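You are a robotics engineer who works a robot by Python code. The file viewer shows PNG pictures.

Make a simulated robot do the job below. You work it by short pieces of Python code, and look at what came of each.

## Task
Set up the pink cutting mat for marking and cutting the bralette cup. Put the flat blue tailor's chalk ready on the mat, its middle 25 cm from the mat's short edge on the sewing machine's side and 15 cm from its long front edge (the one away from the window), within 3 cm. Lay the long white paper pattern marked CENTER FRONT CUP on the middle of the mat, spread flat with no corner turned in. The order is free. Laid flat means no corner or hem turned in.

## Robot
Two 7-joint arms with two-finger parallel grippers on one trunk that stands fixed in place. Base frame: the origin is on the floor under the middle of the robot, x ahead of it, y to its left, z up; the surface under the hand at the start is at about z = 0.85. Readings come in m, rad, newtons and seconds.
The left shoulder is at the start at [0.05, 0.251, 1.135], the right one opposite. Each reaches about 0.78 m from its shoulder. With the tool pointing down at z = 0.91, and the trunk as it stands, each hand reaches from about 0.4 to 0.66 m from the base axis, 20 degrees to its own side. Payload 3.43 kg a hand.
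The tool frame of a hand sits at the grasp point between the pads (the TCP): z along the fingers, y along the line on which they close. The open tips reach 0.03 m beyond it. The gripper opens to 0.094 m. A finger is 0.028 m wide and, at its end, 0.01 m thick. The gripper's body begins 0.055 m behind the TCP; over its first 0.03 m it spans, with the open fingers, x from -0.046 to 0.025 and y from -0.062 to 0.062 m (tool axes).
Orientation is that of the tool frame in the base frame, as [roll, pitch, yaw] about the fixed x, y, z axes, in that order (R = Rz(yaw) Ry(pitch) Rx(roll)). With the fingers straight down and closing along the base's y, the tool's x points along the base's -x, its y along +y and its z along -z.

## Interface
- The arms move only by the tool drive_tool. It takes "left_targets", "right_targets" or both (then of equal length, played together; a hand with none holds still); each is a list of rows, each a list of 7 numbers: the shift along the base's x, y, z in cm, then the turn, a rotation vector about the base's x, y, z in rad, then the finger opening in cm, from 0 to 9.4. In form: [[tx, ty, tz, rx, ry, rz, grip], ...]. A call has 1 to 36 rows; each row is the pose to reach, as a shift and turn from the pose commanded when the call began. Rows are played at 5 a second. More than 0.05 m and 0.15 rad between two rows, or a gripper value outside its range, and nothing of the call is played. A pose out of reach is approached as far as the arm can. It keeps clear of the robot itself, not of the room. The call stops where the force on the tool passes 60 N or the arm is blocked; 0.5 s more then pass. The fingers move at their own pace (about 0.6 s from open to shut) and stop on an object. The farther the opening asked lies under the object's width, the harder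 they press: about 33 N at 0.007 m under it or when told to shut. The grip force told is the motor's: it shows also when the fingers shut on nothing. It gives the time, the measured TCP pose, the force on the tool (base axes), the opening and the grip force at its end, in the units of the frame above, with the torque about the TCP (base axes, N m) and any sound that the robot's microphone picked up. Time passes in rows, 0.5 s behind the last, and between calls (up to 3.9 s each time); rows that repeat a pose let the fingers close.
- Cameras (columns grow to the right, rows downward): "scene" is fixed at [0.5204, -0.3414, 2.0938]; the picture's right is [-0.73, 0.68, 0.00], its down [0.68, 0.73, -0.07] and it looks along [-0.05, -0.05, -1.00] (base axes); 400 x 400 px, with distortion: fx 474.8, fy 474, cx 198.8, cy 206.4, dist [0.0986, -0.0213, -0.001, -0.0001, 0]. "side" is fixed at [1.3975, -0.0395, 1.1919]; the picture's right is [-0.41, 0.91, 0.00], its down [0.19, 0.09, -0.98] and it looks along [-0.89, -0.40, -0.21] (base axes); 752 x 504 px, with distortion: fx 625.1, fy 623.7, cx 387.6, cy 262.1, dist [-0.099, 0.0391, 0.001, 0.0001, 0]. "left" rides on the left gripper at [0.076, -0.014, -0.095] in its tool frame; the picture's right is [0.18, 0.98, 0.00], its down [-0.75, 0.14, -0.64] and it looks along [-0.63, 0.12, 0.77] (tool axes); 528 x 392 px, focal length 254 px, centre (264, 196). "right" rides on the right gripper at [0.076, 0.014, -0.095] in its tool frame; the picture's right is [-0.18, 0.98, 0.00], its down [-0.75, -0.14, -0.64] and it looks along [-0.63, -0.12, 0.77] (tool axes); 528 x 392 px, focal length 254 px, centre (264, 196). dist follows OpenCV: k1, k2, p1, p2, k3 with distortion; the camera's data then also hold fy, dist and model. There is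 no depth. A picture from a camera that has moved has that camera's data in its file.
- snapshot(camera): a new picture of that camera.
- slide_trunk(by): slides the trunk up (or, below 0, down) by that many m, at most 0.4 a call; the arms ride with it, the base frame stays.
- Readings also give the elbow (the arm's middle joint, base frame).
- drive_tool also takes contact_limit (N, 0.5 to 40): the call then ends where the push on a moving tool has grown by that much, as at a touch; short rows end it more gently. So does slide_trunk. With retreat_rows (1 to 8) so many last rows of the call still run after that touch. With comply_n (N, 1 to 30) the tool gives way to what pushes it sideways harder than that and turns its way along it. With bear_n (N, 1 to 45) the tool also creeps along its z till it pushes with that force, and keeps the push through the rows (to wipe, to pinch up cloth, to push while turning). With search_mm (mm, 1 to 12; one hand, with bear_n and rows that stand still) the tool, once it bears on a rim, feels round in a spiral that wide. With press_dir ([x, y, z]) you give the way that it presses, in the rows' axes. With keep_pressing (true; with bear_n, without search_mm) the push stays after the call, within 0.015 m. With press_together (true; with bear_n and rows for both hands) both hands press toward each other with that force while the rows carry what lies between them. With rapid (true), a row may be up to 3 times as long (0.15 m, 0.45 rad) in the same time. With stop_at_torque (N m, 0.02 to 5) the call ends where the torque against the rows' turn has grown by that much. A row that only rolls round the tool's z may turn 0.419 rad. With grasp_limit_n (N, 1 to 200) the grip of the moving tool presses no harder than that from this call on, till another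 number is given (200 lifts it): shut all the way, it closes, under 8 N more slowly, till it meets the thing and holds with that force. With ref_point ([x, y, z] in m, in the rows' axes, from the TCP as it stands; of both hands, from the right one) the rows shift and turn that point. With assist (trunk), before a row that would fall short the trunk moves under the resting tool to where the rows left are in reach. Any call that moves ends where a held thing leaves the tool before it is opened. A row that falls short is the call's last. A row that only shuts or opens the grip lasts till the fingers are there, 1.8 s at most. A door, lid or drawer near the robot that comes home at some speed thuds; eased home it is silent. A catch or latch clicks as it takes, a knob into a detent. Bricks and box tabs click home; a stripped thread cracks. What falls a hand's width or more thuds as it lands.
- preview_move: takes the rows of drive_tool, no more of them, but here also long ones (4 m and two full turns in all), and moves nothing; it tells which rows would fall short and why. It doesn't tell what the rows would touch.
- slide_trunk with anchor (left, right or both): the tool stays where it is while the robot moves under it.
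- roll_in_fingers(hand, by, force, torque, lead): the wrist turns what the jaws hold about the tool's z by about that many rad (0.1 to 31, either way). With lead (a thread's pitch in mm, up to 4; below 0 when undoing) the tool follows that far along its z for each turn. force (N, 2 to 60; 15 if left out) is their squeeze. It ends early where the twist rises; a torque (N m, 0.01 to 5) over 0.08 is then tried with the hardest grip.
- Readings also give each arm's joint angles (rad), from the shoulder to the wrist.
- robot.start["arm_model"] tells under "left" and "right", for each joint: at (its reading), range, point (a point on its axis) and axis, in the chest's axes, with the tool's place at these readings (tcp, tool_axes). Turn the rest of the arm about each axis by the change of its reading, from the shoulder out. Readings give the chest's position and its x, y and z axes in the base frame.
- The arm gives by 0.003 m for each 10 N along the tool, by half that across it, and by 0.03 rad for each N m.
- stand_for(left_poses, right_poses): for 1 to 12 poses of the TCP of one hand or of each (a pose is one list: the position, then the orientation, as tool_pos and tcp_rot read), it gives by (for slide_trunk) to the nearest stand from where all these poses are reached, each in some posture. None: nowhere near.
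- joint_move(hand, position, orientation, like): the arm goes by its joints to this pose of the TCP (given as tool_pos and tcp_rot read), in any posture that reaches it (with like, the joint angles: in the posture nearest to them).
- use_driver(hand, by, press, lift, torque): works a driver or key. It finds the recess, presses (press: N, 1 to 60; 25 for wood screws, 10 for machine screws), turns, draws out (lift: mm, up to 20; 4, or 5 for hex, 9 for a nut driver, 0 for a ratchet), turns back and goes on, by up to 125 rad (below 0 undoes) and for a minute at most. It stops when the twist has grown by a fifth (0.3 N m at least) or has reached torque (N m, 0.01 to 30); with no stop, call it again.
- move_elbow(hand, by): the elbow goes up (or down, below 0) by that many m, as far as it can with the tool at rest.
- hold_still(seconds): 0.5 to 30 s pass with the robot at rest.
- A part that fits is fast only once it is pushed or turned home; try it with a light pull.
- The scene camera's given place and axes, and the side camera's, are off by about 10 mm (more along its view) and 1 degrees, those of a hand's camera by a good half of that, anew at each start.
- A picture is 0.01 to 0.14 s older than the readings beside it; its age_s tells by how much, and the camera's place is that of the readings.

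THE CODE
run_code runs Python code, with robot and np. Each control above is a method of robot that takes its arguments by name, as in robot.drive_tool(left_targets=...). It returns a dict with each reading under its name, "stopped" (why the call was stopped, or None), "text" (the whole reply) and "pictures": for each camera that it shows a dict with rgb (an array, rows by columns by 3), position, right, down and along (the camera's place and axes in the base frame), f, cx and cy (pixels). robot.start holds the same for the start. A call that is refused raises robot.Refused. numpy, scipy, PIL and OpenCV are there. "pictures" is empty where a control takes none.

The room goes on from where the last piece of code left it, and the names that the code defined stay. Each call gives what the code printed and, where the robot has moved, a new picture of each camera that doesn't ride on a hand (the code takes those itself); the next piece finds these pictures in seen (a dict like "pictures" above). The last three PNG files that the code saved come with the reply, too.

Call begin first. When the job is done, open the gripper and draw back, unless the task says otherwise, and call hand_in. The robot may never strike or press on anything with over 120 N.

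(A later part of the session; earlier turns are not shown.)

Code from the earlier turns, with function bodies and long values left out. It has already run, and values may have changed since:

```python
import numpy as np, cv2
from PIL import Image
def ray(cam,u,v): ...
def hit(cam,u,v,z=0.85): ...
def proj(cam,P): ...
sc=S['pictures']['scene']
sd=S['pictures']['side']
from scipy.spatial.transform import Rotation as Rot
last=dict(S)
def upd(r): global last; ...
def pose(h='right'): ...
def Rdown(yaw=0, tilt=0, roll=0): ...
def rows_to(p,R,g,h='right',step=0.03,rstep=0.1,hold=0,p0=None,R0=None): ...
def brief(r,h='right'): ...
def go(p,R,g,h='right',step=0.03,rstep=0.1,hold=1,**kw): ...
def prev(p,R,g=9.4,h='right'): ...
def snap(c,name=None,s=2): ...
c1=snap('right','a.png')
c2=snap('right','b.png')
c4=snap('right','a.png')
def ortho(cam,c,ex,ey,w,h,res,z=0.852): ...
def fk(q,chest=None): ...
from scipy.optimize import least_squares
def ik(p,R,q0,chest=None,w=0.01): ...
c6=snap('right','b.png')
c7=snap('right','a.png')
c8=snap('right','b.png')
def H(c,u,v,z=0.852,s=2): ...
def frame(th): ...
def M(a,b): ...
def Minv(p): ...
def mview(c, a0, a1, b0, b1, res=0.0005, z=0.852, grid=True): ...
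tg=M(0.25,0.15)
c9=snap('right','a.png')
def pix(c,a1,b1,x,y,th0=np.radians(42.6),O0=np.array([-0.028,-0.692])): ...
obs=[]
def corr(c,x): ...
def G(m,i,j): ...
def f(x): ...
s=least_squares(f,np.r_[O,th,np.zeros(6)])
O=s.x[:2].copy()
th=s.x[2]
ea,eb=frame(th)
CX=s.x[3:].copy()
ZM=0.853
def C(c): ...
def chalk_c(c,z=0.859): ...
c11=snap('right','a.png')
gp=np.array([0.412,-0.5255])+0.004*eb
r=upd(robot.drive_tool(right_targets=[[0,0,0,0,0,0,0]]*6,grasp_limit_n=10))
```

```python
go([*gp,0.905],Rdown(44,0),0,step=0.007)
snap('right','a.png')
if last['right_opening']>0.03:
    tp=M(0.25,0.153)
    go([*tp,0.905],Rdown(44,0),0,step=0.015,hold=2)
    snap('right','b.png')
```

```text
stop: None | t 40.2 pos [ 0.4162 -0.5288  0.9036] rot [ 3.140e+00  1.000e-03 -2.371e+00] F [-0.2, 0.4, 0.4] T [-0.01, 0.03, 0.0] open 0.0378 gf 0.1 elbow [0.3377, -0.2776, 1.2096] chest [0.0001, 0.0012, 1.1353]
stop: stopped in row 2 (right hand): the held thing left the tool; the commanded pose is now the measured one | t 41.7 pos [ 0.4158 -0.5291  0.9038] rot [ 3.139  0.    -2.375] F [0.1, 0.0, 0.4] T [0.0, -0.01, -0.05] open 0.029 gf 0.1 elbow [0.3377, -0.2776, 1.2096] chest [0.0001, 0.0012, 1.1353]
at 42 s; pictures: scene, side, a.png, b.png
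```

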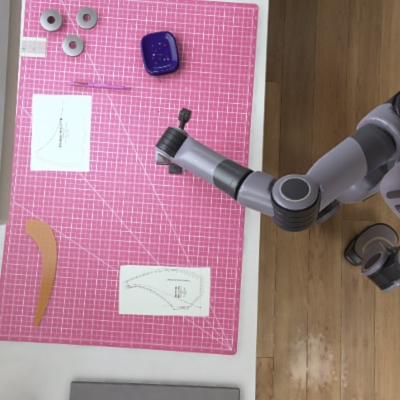

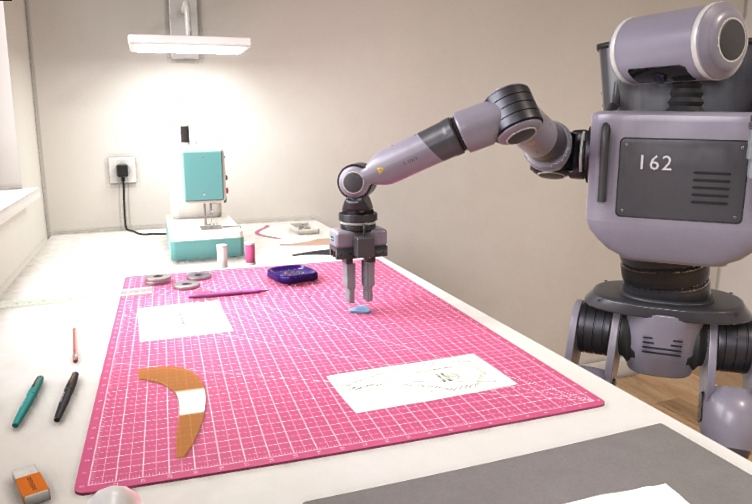

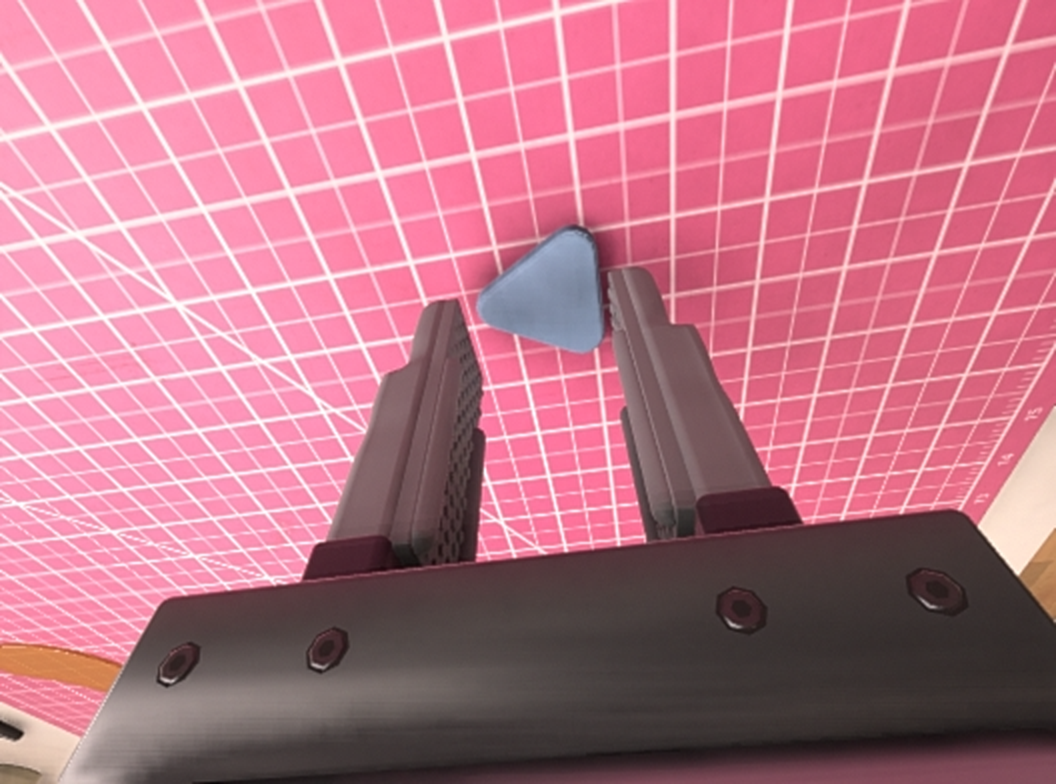

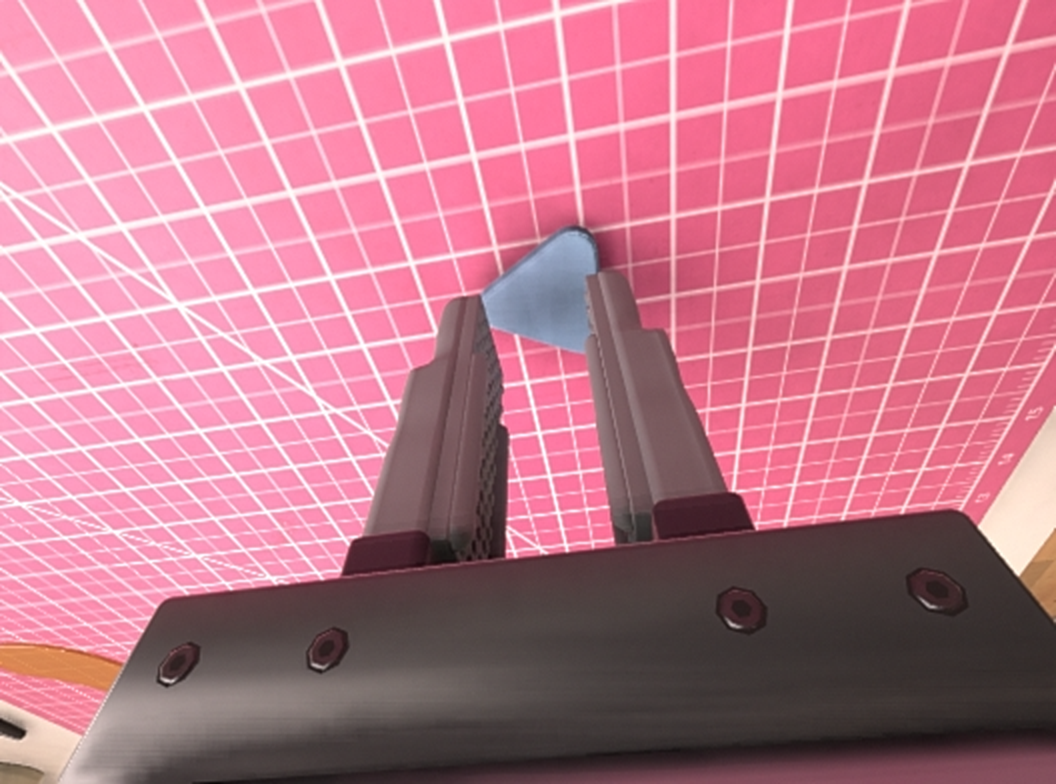

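```python
print(last['text'])
go([*gp,0.903],Rdown(44,0),6.0,hold=3)
c=snap('right');cc=chalk_c(c);print(cc)
gp=cc[0]+0.004*eb+0.001*ea
go([*gp,0.8832],Rdown(44,0),6.0,step=0.004,hold=2,contact_limit=4)
r=upd(robot.drive_tool(right_targets=[[0,0,0,0,0,0,0]]*6,grasp_limit_n=20));brief(r)
r=upd(robot.hold_still(seconds=1));brief(r)
r=upd(robot.drive_tool(right_targets=[[0,0,0,0,0,0,0]]*3));brief(r)
print(r['text'])
c12=snap('right','b.png')
```

```text
clock: 41.7
left_tool_pos: [0.3375, 0.1495, 1.1494]
left_tcp_rot: [-3.141, 0.001, -3.141]
left_ft_force: [-0.1, -0.2, -1.1]
left_wrist_torque: [0.0, -0.01, -0.02]
left_opening: 0.0941
left_gripper_force: 0.0
left_joint angles: [2.238, 0.658, -1.628, 1.925, -0.953, 1.712, -1.843]
left_elbow: [0.2464, 0.4185, 1.2878]
right_tool_pos: [0.4158, -0.5291, 0.9038]
right_tcp_rot: [3.139, 0.0, -2.375]
right_ft_force: [0.1, 0.0, 0.4]
right_wrist_torque: [0.0, -0.01, -0.05]
right_opening: 0.029
right_gripper_force: 0.1
right_joint angles: [1.861, 0.028, 2.059, 1.471, 1.197, 1.133, 1.033]
right_elbow: [0.3377, -0.2776, 1.2096]
right joints allow a turn about the tool's z of: [1.92, -4.363]
trunk travel left (down, up): [-0.35, 0.082]
chest position: [0.0001, 0.0012, 1.1353]
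chest axes: [[1.0, 0.0, 0.0], [0.0, 1.0, 0.0], [0.0, 0.0, 1.0]]
stopped in row 2 (right hand): the held thing left the tool; the commanded pose is now the measured one
stop: None | t 43.9 pos [ 0.4145 -0.5285  0.9028] rot [ 3.139e+00  1.000e-03 -2.374e+00] F [-0.5, -0.2, 0.4] T [0.01, 0.01, 0.03] open 0.0596 gf 0.0 elbow [0.3364, -0.279, 1.2095] chest [0.0001, 0.0012, 1.1353]
(array([ 0.40988842, -0.52731619]), np.float64(1020.28))
stop: None | t 45.5 pos [ 0.4131 -0.5297  0.8841] rot [ 3.139e+00  1.000e-03 -2.374e+00] F [-1.0, 0.3, 0.6] T [0.0, 0.0, 0.05] open 0.0596 gf 0.0 elbow [0.3395, -0.2798, 1.2018] chest [0.0001, 0.0012, 1.1353]
stop: None | t 47.9 pos [ 0.4133 -0.5293  0.8843] rot [-3.138  0.    -2.374] F [-0.5, 0.6, 0.1] T [-0.01, 0.02, -0.04] open 0.0369 gf 18.0 elbow [0.3395, -0.2798, 1.2018] chest [0.0001, 0.0012, 1.1353]
stop: None | t 48.9 pos [ 0.4132 -0.5293  0.8843] rot [-3.138  0.    -2.374] F [0.9, 1.3, 0.0] T [0.0, 0.01, 0.01] open 0.0369 gf 18.3 elbow [0.3395, -0.2798, 1.2018] chest [0.0001, 0.0012, 1.1353]
stop: None | t 49.6 pos [ 0.4132 -0.5294  0.8843] rot [-3.138  0.    -2.374] F [0.5, -0.3, 0.5] T [-0.01, 0.02, 0.0] open 0.0369 gf 18.0 elbow [0.3395, -0.2798, 1.2018] chest [0.0001, 0.0012, 1.1353]
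clock: 49.6
left_tool_pos: [0.3375, 0.1495, 1.1494]
left_tcp_rot: [-3.141, 0.001, -3.141]
left_ft_force: [-0.9, -0.1, 0.9]
left_mean force: [0.03, -0.01, 0.16]
left_wrist_torque: [0.02, 0.01, 0.03]
left_opening: 0.0941
left_gripper_force: 0.0
left_joint angles: [2.238, 0.658, -1.628, 1.925, -0.953, 1.714, -1.843]
left_elbow: [0.2464, 0.4185, 1.2878]
right_tool_pos: [0.4132, -0.5294, 0.8843]
right_tcp_rot: [-3.138, 0.0, -2.374]
right_ft_force: [0.5, -0.3, 0.5]
right_mean force: [0.08, 0.16, -0.16]
right_wrist_torque: [-0.01, 0.02, 0.0]
right_opening: 0.0369
right_gripper_force: 18.0
right_joint angles: [1.824, 0.037, 2.086, 1.47, 1.23, 1.096, 1.018]
right_elbow: [0.3395, -0.2798, 1.2018]
right joints allow a turn about the tool's z of: [1.92, -4.363]
trunk travel left (down, up): [-0.35, 0.082]
chest position: [0.0001, 0.0012, 1.1353]
chest axes: [[1.0, 0.0, 0.0], [0.0, 1.0, 0.0], [0.0, 0.0, 1.0]]
at 50 s; pictures: scene, side, b.png
```

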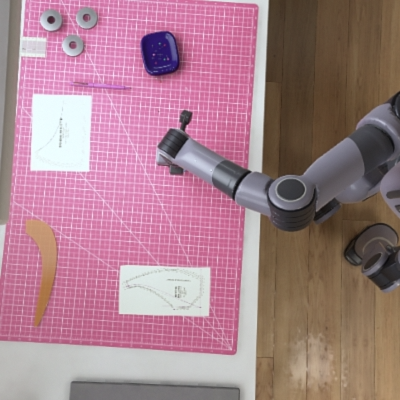

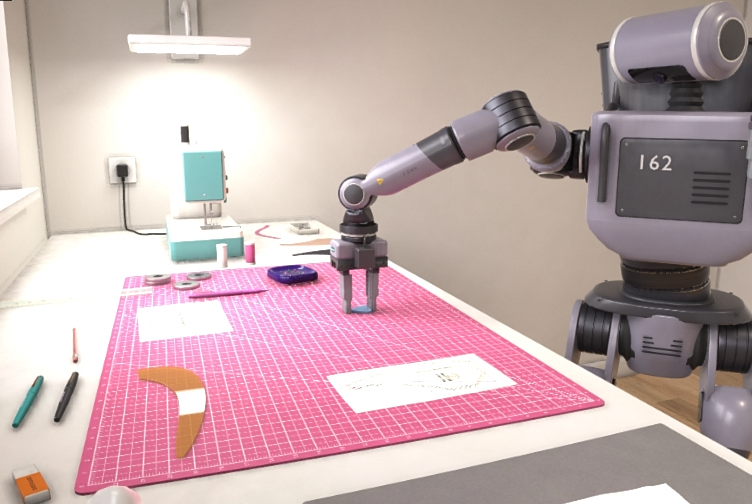

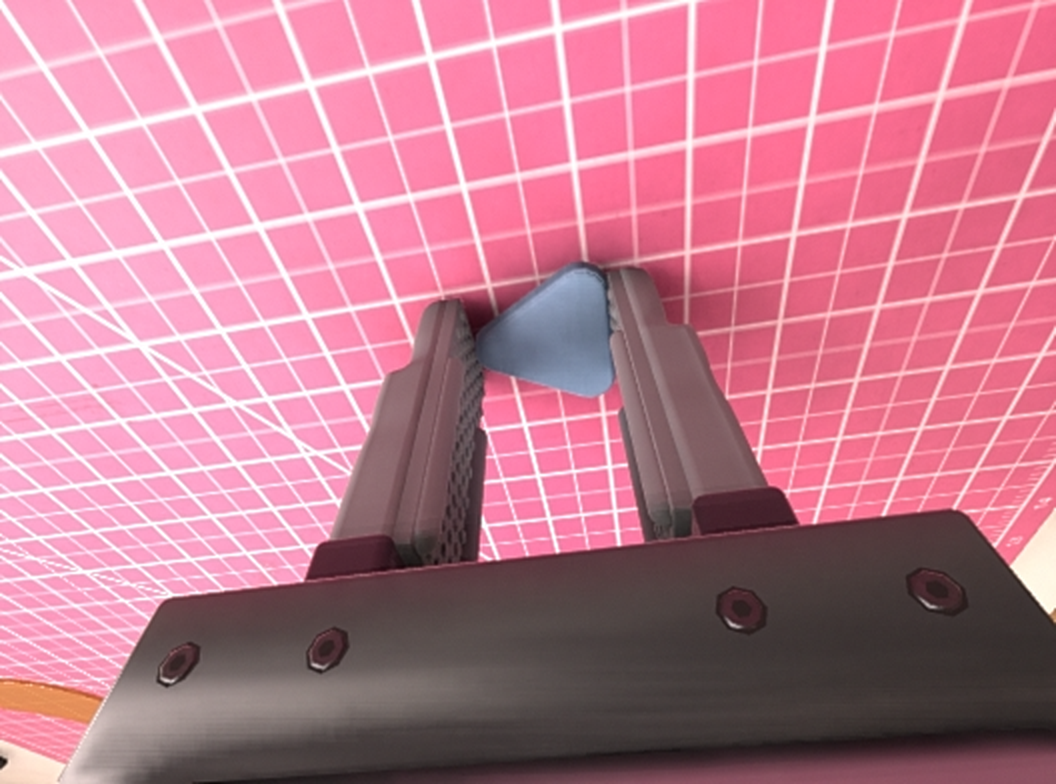

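```python
go([*gp,0.8915],Rdown(44,0),0,step=0.002,hold=3)
snap('right','a.png')
if last['right_gripper_force']>8:
    tp=M(0.25,0.153)
    go([*tp,0.8915],Rdown(44,0),0,step=0.012,hold=2)
    c13=snap('right','b.png')
```

```text
stop: None | t 51.1 pos [ 0.414  -0.5289  0.8903] rot [-3.139  0.    -2.374] F [-0.2, 0.1, 0.2] T [0.04, 0.0, 0.01] open 0.0369 gf 17.8 elbow [0.3395, -0.2785, 1.2029] chest [0.0001, 0.0012, 1.1353]
stop: None | t 54.8 pos [ 0.2588 -0.6385  0.8928] rot [ 3.137e+00  3.000e-03 -2.373e+00] F [-1.0, 0.4, -0.2] T [0.01, -0.01, 0.04] open 0.0369 gf 18.2 elbow [0.3026, -0.3878, 1.216] chest [0.0001, 0.0012, 1.135]
at 55 s; pictures: scene, side, a.png, b.png
```

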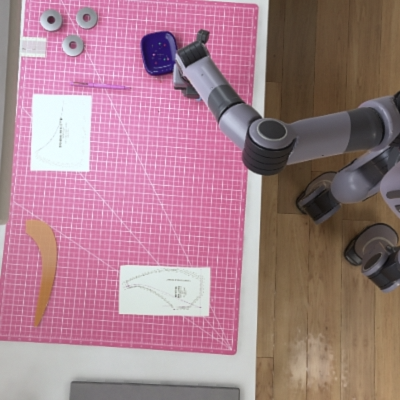

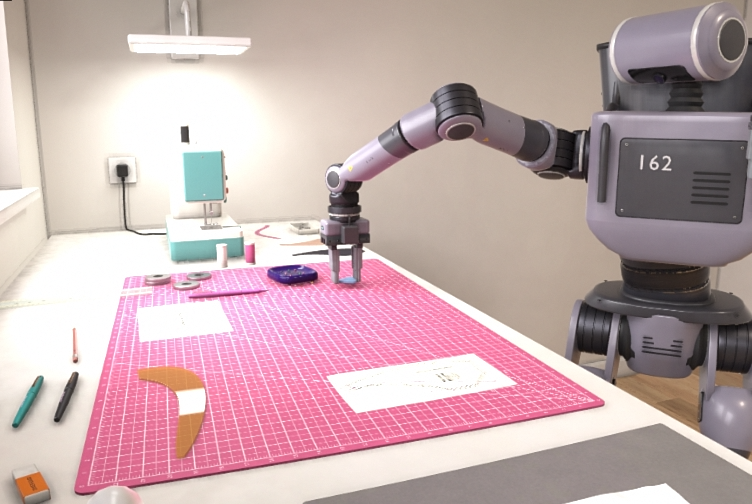

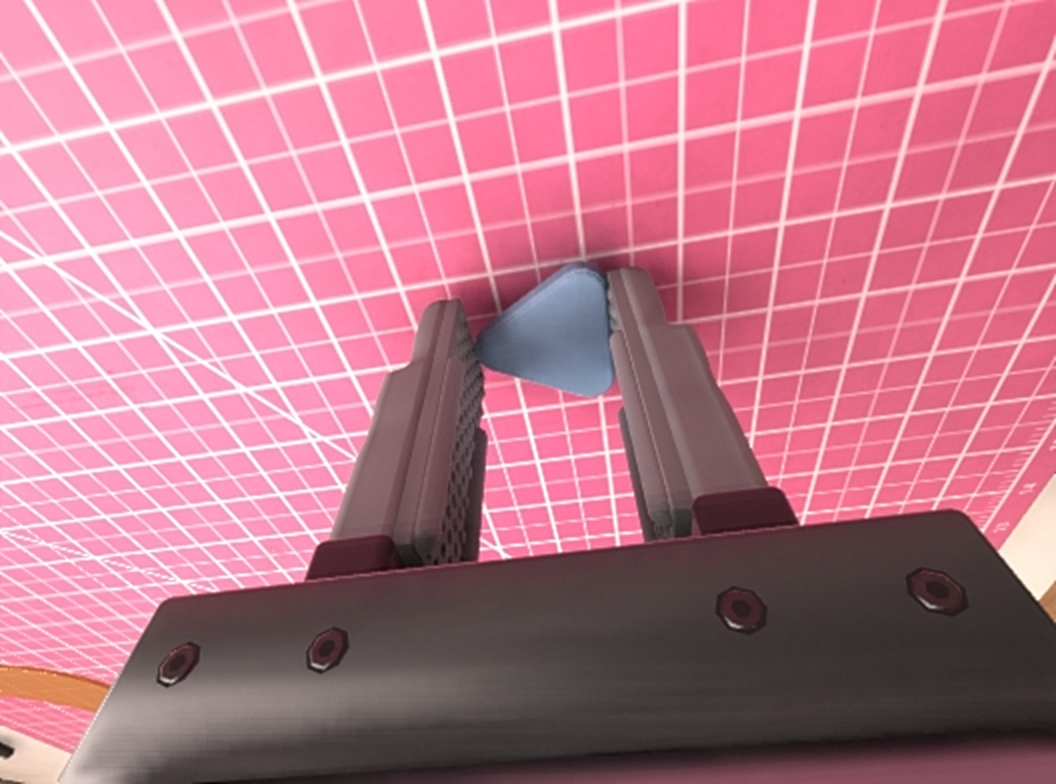

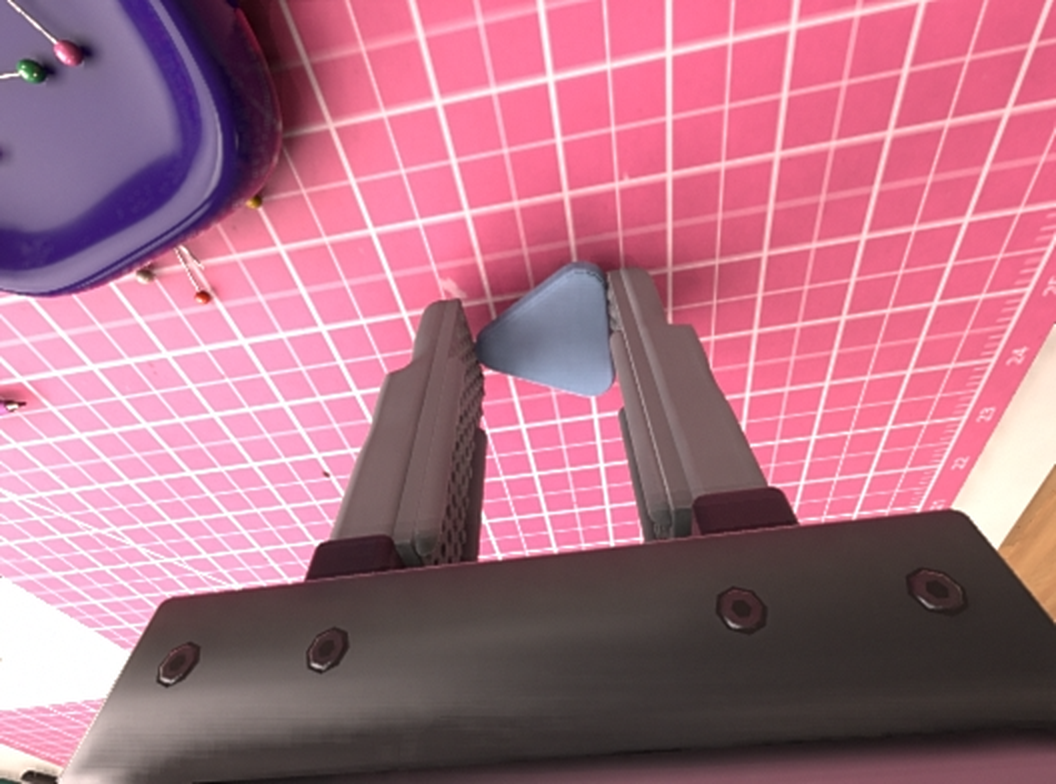

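```python
go([*tp,0.8825],Rdown(44,0),0,step=0.0015,hold=1,contact_limit=3)
r=upd(robot.drive_tool(right_targets=[[0,0,0,0,0,0,5.2]]*5));brief(r)
go([*tp,0.95],Rdown(44,0),5.2,step=0.012,hold=2)
go([*M(0.23,0.15),0.97],Rdown(44,0),9.4,step=0.012,hold=3)
c14=snap('right','a.png')
im=mview(C(c14),0.0,0.45,-0.02,0.3,z=0.857,grid=False)
cv2.drawMarker(im,(int(0.2/0.0005),int(0.15/0.0005)),(0,0,0),cv2.MARKER_CROSS,20,1)
Image.fromarray(im).save('b.png')
```

```text
stop: stopped in row 9 (right hand): the force on the tool changed by as much as was asked; the commanded pose now lies on the row's line, as far along as the tool got | t 57.1 pos [ 0.2623 -0.6376  0.8824] rot [-3.138e+00  2.000e-03 -2.375e+00] F [-0.3, 0.1, 0.7] T [-0.01, -0.01, 0.0] open 0.0369 gf 17.9 elbow [0.3064, -0.3865, 1.2101] chest [0.0001, 0.0012, 1.1349]
stop: None | t 58.6 pos [ 0.2623 -0.6376  0.8824] rot [-3.138e+00  2.000e-03 -2.375e+00] F [-0.4, -0.2, 0.6] T [0.02, 0.03, 0.03] open 0.0521 gf 0.0 elbow [0.3064, -0.3865, 1.2101] chest [0.0001, 0.0012, 1.135]
stop: None | t 60.3 pos [ 0.2592 -0.6391  0.9511] rot [-3.138e+00  2.000e-03 -2.375e+00] F [-0.3, -1.0, -0.3] T [-0.01, 0.01, -0.01] open 0.0521 gf 0.0 elbow [0.2985, -0.3733, 1.2406] chest [0.0001, 0.0012, 1.135]
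stop: None | t 61.6 pos [ 0.2448 -0.6478  0.9707] rot [ 3.138e+00  1.000e-03 -2.372e+00] F [-0.1, 0.0, -0.1] T [0.0, -0.01, -0.01] open 0.094 gf 0.0 elbow [0.2912, -0.3798, 1.2497] chest [0.0001, 0.0012, 1.135]
at 62 s; pictures: scene, side, a.png, b.png
```

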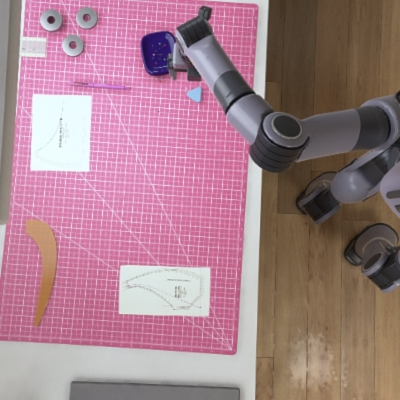

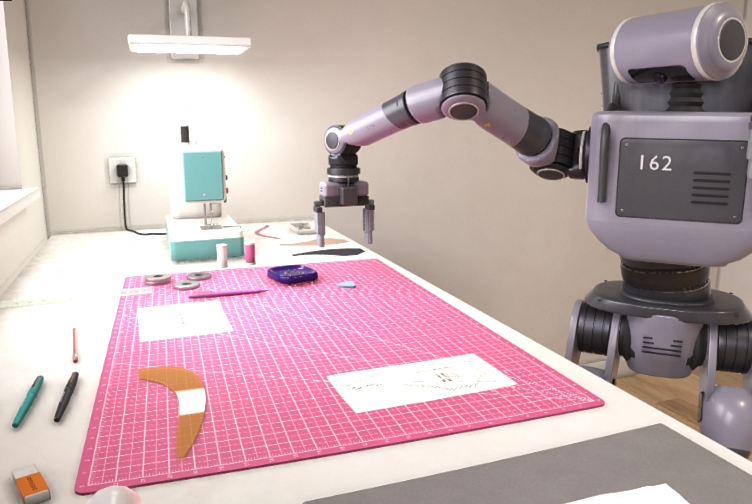

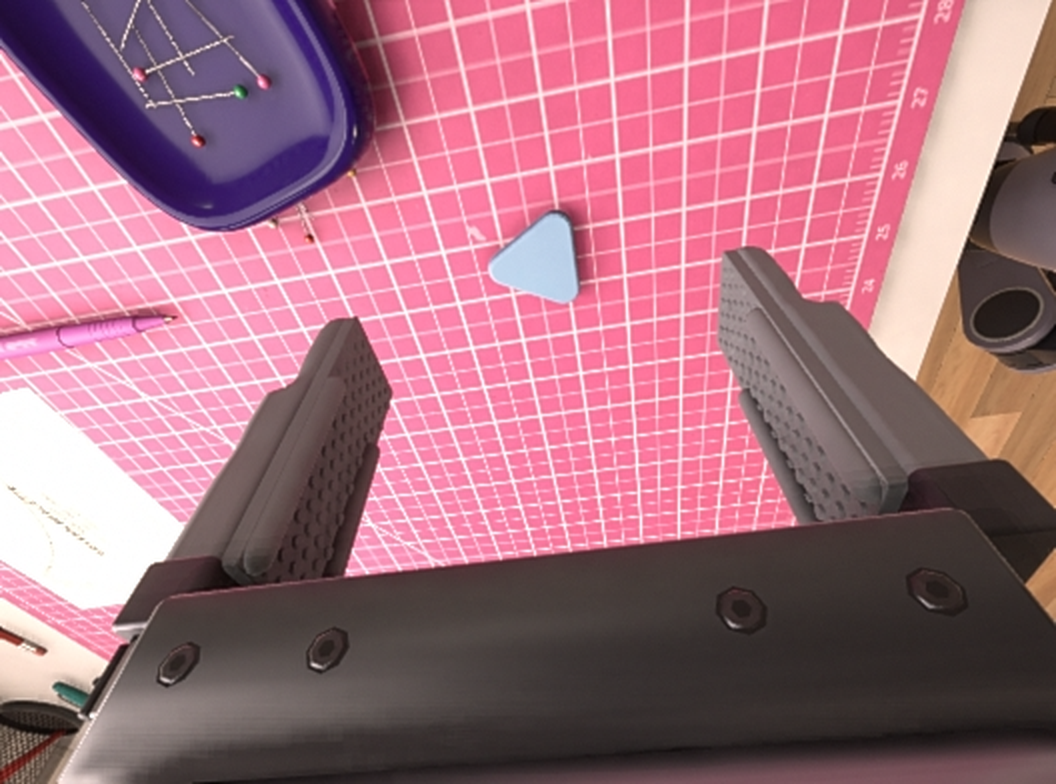

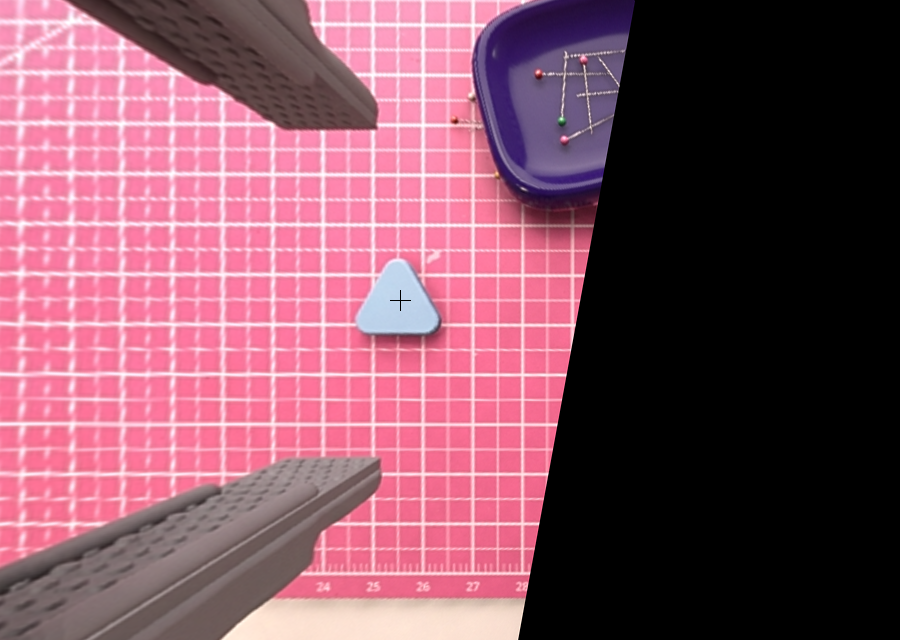

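```python
L_,W_=0.9144,0.6096
go([*M(0.45,0.33),1.0],Rdown(10,0),9.4)
c15=snap('right')
Image.fromarray(mview(C(c15),0.2,0.7,0.2,0.65,z=ZM)).save('a.png')
go([*M(0.72,0.10),0.98],Rdown(44,0),9.4)
go([*M(0.765,0.135),0.905],Rdown(44,0),9.4,step=0.02,hold=2)
print(last['right_joint angles'])
c16=snap('right','b.png')
Image.fromarray(mview(C(c16),0.72,0.82,0.09,0.19,res=0.000125,z=ZM,grid=False)).save('c.png')
```

```text
stop: None | t 64.1 pos [ 0.4966 -0.6269  0.9974] rot [-3.139 -0.009 -2.897] F [0.1, 0.5, -0.8] T [-0.02, -0.04, -0.06] open 0.094 gf 0.1 elbow [0.2776, -0.4408, 1.1635] chest [-0.001, -0.0, 1.1373]
stop: None | t 67.8 pos [ 0.563  -0.2751  0.9795] rot [ 3.14   0.009 -2.376] F [-0.2, -1.2, -0.3] T [0.0, 0.01, -0.01] open 0.094 gf 0.0 elbow [0.3066, -0.1673, 1.2558] chest [0.0002, -0.0015, 1.1323]
stop: None | t 69.4 pos [ 0.6196 -0.2658  0.9053] rot [ 3.137 -0.005 -2.374] F [-0.2, -0.2, 0.3] T [0.04, -0.01, 0.03] open 0.094 gf 0.0 elbow [0.3438, -0.2085, 1.1527] chest [-0.0024, 0.0001, 1.1333]
[1.677, -0.199, 2.239, 0.579, 0.956, 1.333, 2.107]
at 69 s; pictures: scene, side, a.png, b.png, c.png
```

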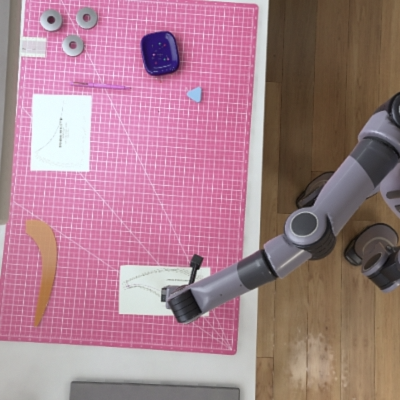

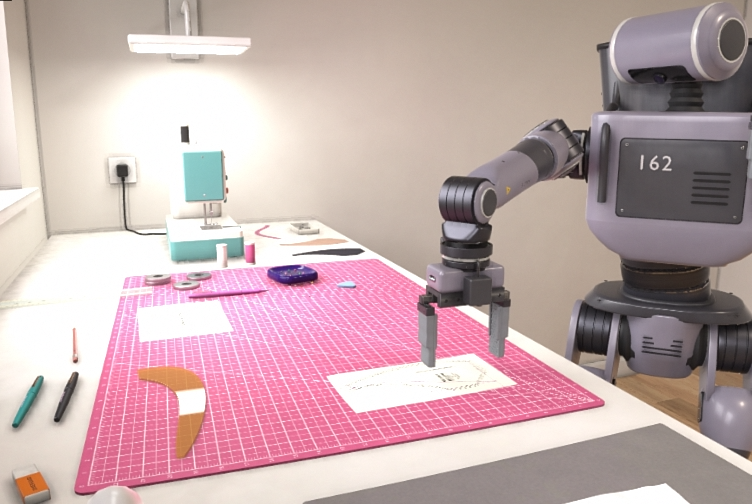

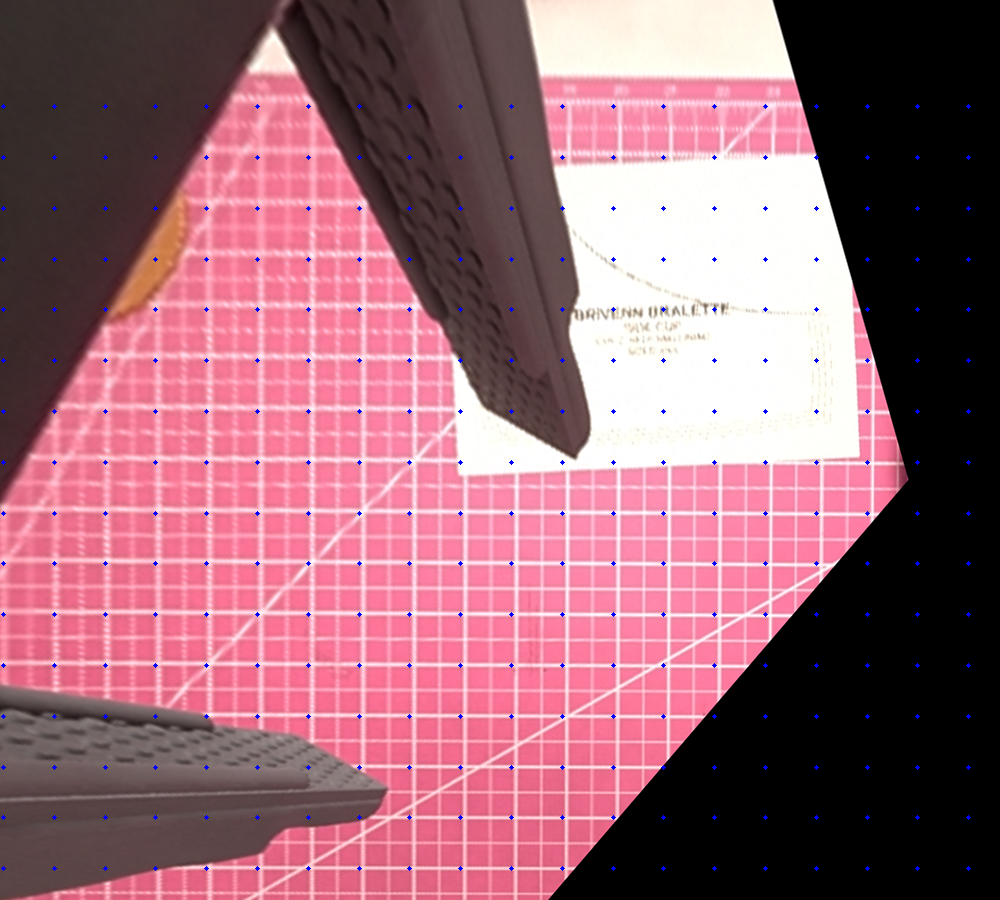

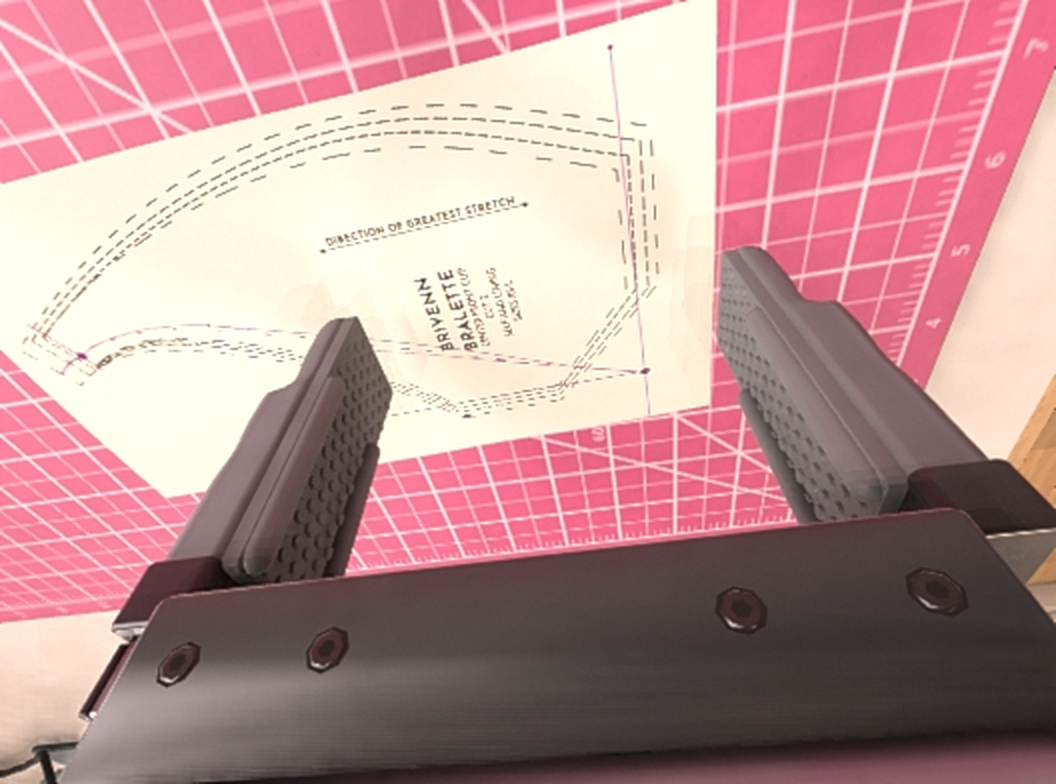

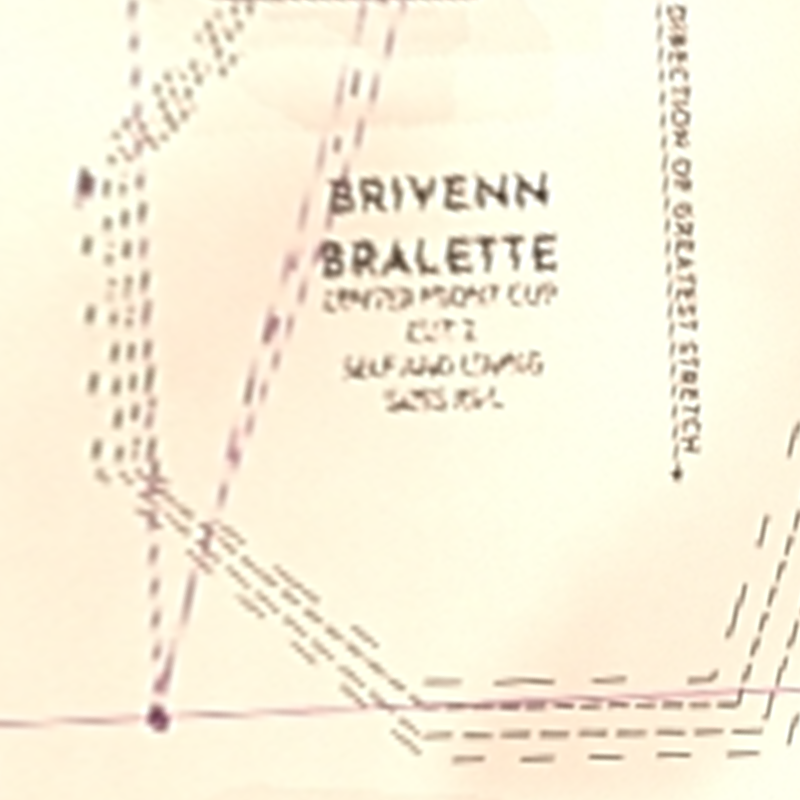

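```python
pc=[Minv(H(C(c4),u,v,ZM)) for u,v in ((499,128),(790,210),(606,530),(428,507))]
print(np.round(pc,4),np.mean(pc,0))
print([Minv(H(C(c16),u,v,ZM)).round(4) for u,v in ((709,406),(168,498))])
# calibrate fixed cameras
def P3(a,b): return np.r_[M(a,b),ZM]
def calib(cam,L,s):
    def f(x): return np.r_[np.concatenate([proj(corr(cam,x),P)[0]-((np.array(uv)+.5)/s-.5) for P,uv in L]),x[:3]/0.02,x[3:]/0.03]
    r=least_squares(f,np.zeros(6));print(r.x.round(4),f(r.x).round(1));return r.x
XS=calib(sc,[(P3(0,0),(777,11)),(P3(L_,0),(708,1066)),(P3(*pc[0]),(631,803)),(P3(*pc[1]),(627,948)),(P3(*pc[2]),(358,940)),(P3(*pc[3]),(360,797)),(P3(0.469,0.413),(268,514)),(P3(0.272,0.421),(275,288))],3)
XD=calib(sd,[(P3(0,0),(757,518)),(P3(L_,0),(1215,808)),(P3(L_,W_),(145,990)),(P3(0,W_),(252,552)),(P3(*pc[0]),(948,708)),(P3(*pc[1]),(1033,768)),(P3(*pc[2]),(712,826)),(P3(*pc[3]),(655,752))],2)
def scv(c=None):
    c=c or robot.snapshot(camera='scene')['pictures']['scene']
    return mview(corr(c,XS),-0.03,0.95,-0.03,0.64,res=0.001,z=ZM,grid=False)
Image.fromarray(scv()).save('a.png')
sh=np.array([0.05,-0.2511])
for a,b in ((0.72,0.19),(0.73,0.15),(0.42,0.29),(0.457,0.305),(0.4,0.25)):
    print(a,b,M(a,b).round(3),np.linalg.norm(M(a,b)-sh).round(3))
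```

```text
[[0.7012 0.0805]
 [0.8234 0.0771]
 [0.8338 0.3061]
 [0.7111 0.3146]] [0.76736414 0.19458224]
[array([0.8215, 0.0774]), array([0.8321, 0.3078])]
[ 0.0124 -0.0161  0.0046 -0.0081 -0.0064 -0.011 ] [-0.3  0.4  0.7 -0.6  0.1  0.2 -0.3 -0.  -0.2  0.8 -0.2  0.1  0.  -0.9
  0.3 -0.1  0.6 -0.8  0.2 -0.3 -0.2 -0.4]
[ 0.0147  0.0004 -0.0078 -0.0045 -0.0075 -0.0032] [-0.9 -1.   1.2 -0.6  1.  -1.   0.6  0.3 -0.1  0.1  1.3  0.6 -0.5  0.8
 -3.3  0.7  0.7  0.  -0.4 -0.1 -0.3 -0.1]
0.72 0.19 [ 0.626 -0.338] 0.582
0.73 0.15 [ 0.605 -0.302] 0.557
0.42 0.29 [ 0.478 -0.618] 0.564
0.457 0.305 [ 0.515 -0.603] 0.584
0.4 0.25 [ 0.436 -0.603] 0.523
at 69 s; pictures: a.png
```

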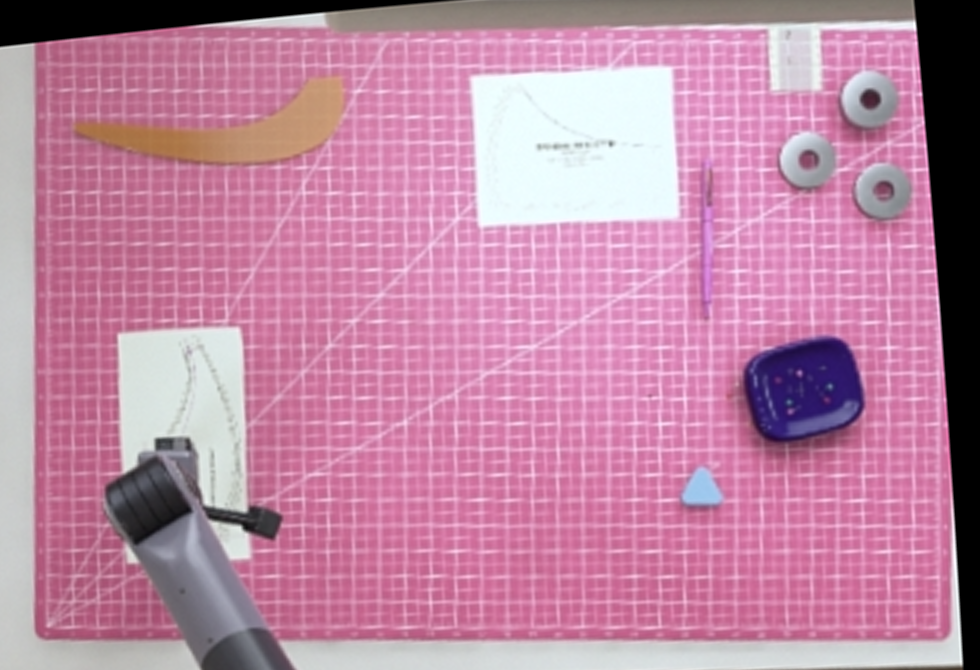

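```python
p0=M(0.728,0.170)
go([*p0,0.90],Rdown(46,0),9.4,step=0.015,hold=3)
go([*p0,0.878],Rdown(46,0),9.4,step=0.0015,hold=0,contact_limit=2.5)
r=upd(robot.hold_still(seconds=1));brief(r);print(r['text'])
c17=snap('right','a.png')
```

```text
stop: None | t 70.8 pos [ 0.6165 -0.3171  0.8998] rot [-3.136e+00 -3.000e-03 -2.332e+00] F [0.1, 0.9, -0.3] T [0.01, -0.02, -0.01] open 0.094 gf 0.0 elbow [0.3472, -0.2313, 1.1452] chest [-0.0005, -0.0007, 1.1309]
stop: stopped in row 13 (right hand): the force on the tool changed by as much as was asked; the commanded pose now lies on the row's line, as far along as the tool got | t 74.0 pos [ 0.6192 -0.3187  0.8854] rot [ 3.138e+00 -2.000e-03 -2.344e+00] F [-0.6, -0.6, 0.6] T [0.03, -0.02, -0.04] open 0.094 gf 0.0 elbow [0.3494, -0.2404, 1.1337] chest [-0.0007, -0.0006, 1.1308]
stop: None | t 75.0 pos [ 0.6192 -0.3188  0.8854] rot [ 3.138e+00 -2.000e-03 -2.344e+00] F [0.3, -0.3, 0.5] T [-0.01, -0.02, 0.0] open 0.094 gf 0.0 elbow [0.3494, -0.2404, 1.1337] chest [-0.0006, -0.0006, 1.1309]
clock: 75.0
left_tool_pos: [0.3381, 0.1487, 1.1489]
left_tcp_rot: [-3.141, 0.001, -3.141]
left_ft_force: [-0.6, 0.0, 0.4]
left_mean force: [0.09, -0.01, -0.04]
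left_wrist_torque: [-0.03, -0.02, -0.03]
left_opening: 0.0941
left_gripper_force: 0.0
left_joint angles: [2.241, 0.656, -1.623, 1.916, -0.946, 1.721, -1.847]
left_elbow: [0.245, 0.4184, 1.2839]
right_tool_pos: [0.6192, -0.3188, 0.8854]
right_tcp_rot: [3.138, -0.002, -2.344]
right_ft_force: [0.3, -0.3, 0.5]
right_mean force: [-0.37, -0.07, 0.5]
right_wrist_torque: [-0.01, -0.02, 0.0]
right_opening: 0.094
right_gripper_force: 0.0
right_joint angles: [1.618, -0.091, 2.182, 0.518, 1.007, 1.332, 2.002]
right_elbow: [0.3494, -0.2404, 1.1337]
trunk travel left (down, up): [-0.346, 0.086]
chest position: [-0.0006, -0.0006, 1.1309]
chest axes: [[1.0, 0.0, 0.0001], [0.0, 1.0, 0.0], [-0.0001, 0.0, 1.0]]
at 75 s; pictures: scene, side, a.png
```

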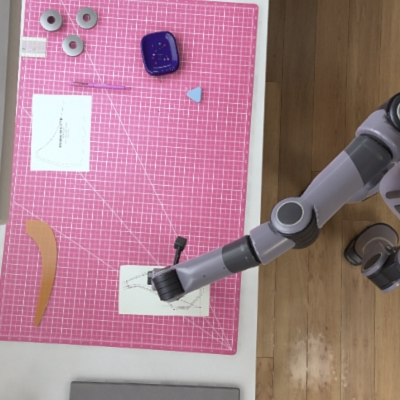

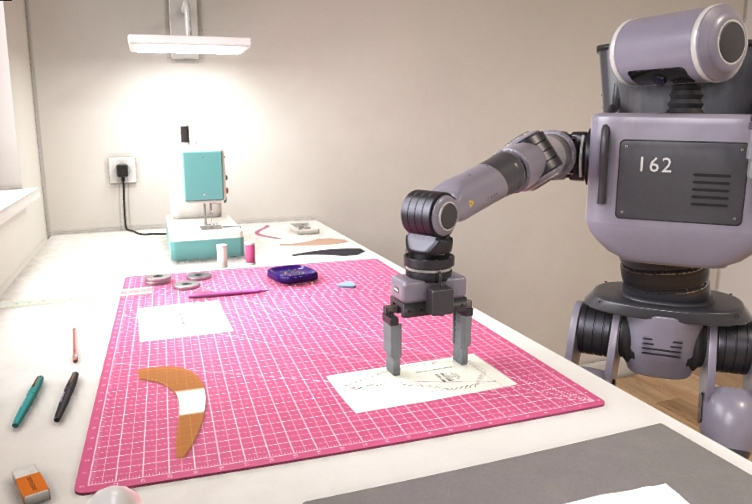

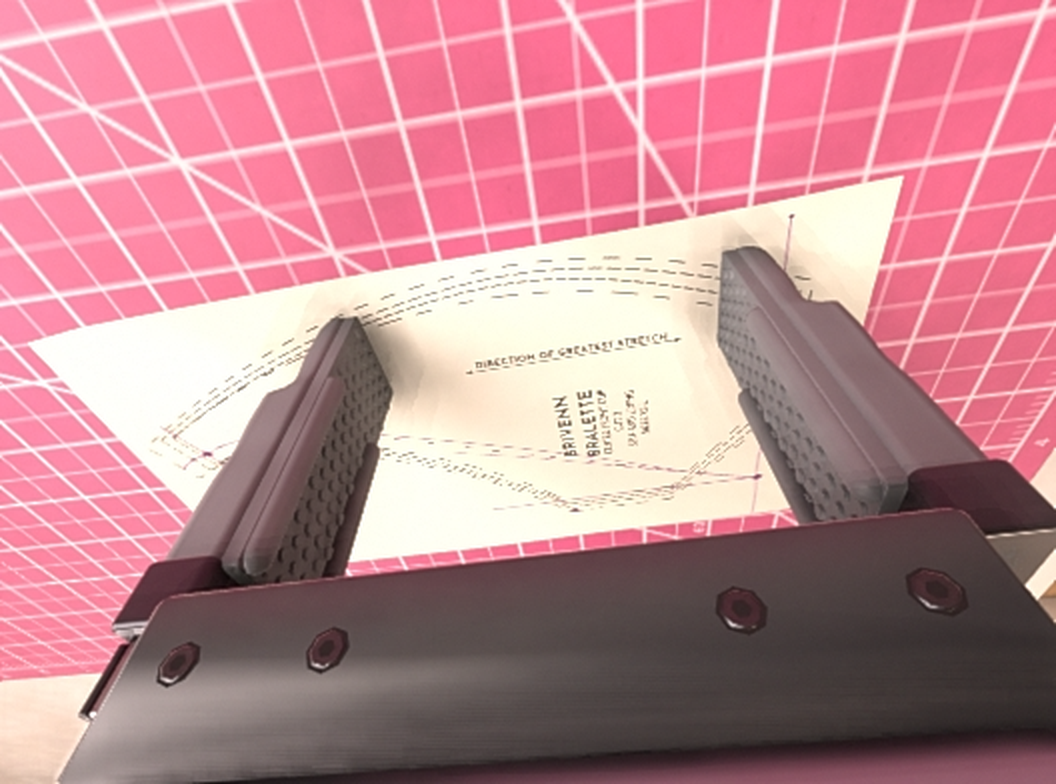

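```python
r=upd(robot.drive_tool(right_targets=[[0,0,0,0,0,0,9.4]]*8,bear_n=4,keep_pressing=True));brief(r);print(r['right_mean force'])
def slide(da,db,n,rz=0,bear=4,hold=1,g=9.4,**kw):
    d=(da*ea+db*eb)*100
    rows=[[d[0]*(i+1)/n,d[1]*(i+1)/n,0,0,0,rz*(i+1)/n,g] for i in range(n)]
    rows+=[rows[-1]]*hold
    r=upd(robot.drive_tool(right_targets=rows,bear_n=bear,keep_pressing=True,**kw));brief(r)
    print('mat pos',Minv(r['right_tool_pos']).round(4),[l for l in r['text'].split('\n')[10:] if ':' not in l[:26] or 'reach' in l])
    return r
r=slide(-0.02,0.006,8)
c18=snap('right','a.png')
```

```text
stop: None | t 76.9 pos [ 0.6193 -0.3186  0.8852] rot [-3.141e+00  1.000e-03 -2.345e+00] F [1.1, -1.5, 4.3] T [0.07, 0.08, -0.01] open 0.0941 gf 0.0 elbow [0.3494, -0.2404, 1.1337] chest [-0.0006, 0.0, 1.1299]
[-0.88, 0.11, 3.61]
stop: None | t 79.1 pos [ 0.6093 -0.3356  0.884 ] rot [ 3.141e+00  3.000e-03 -2.344e+00] F [0.6, 1.0, 3.9] T [0.03, 0.07, -0.02] open 0.0937 gf 0.1 elbow [0.3495, -0.2338, 1.1451] chest [-0.0003, 0.0, 1.1299]
mat pos [0.71   0.1769] ["right joints allow a turn about the tool's z of: [1.047, -4.887]", 'trunk travel left (down, up): [-0.346, 0.086]']
at 79 s; pictures: scene, side, a.png
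```

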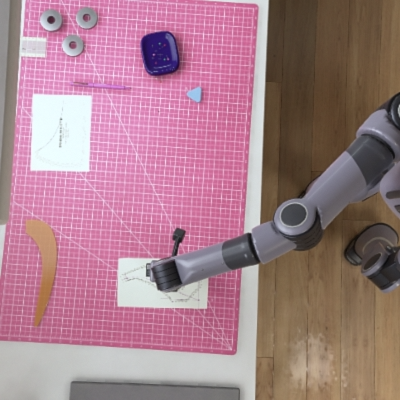

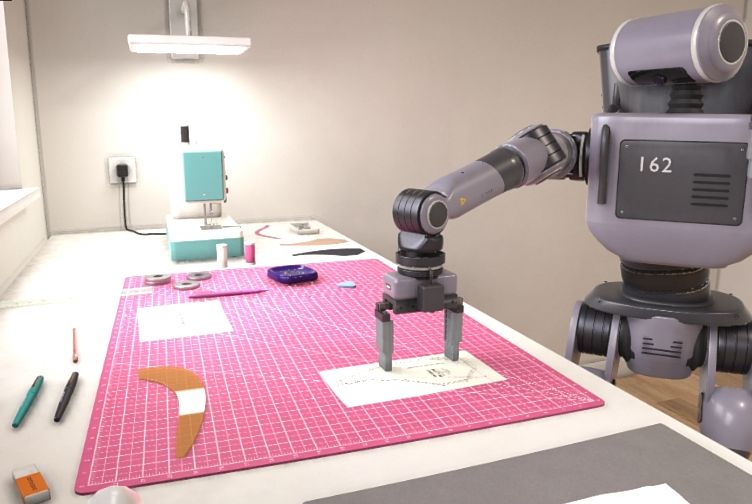

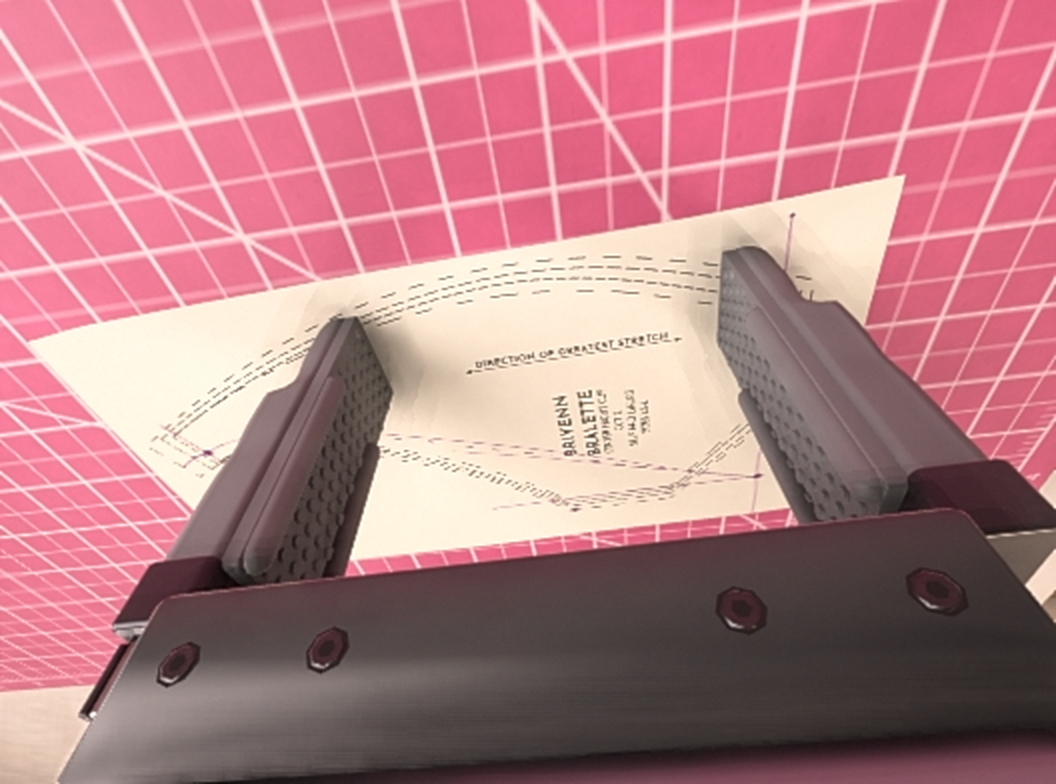

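```python
r=slide(-0.09,0.025,22)
c18=snap('right','a.png')
r=slide(-0.09,0.025,22)
c19=snap('right','b.png')
Image.fromarray(scv()).save('c.png')
```

```text
stop: None | t 83.9 pos [ 0.5615 -0.4153  0.8832] rot [ 3.141e+00  3.000e-03 -2.344e+00] F [0.7, 1.1, 5.0] T [0.06, 0.09, -0.02] open 0.0937 gf 0.1 elbow [0.3481, -0.2471, 1.1685] chest [-0.0004, 0.0002, 1.1299]
mat pos [0.6204 0.2013] ["right joints allow a turn about the tool's z of: [1.396, -4.712]", 'trunk travel left (down, up): [-0.346, 0.086]']
stop: None | t 88.7 pos [ 0.5135 -0.4973  0.8843] rot [ 3.141e+00  3.000e-03 -2.344e+00] F [0.2, 1.2, 3.2] T [0.03, 0.06, -0.04] open 0.0937 gf 0.1 elbow [0.3411, -0.2854, 1.1765] chest [-0.0003, 0.0, 1.1299]
mat pos [0.5289 0.2272] ["right joints allow a turn about the tool's z of: [1.571, -4.538]", 'trunk travel left (down, up): [-0.346, 0.086]']
at 89 s; pictures: scene, side, a.png, b.png, c.png
```

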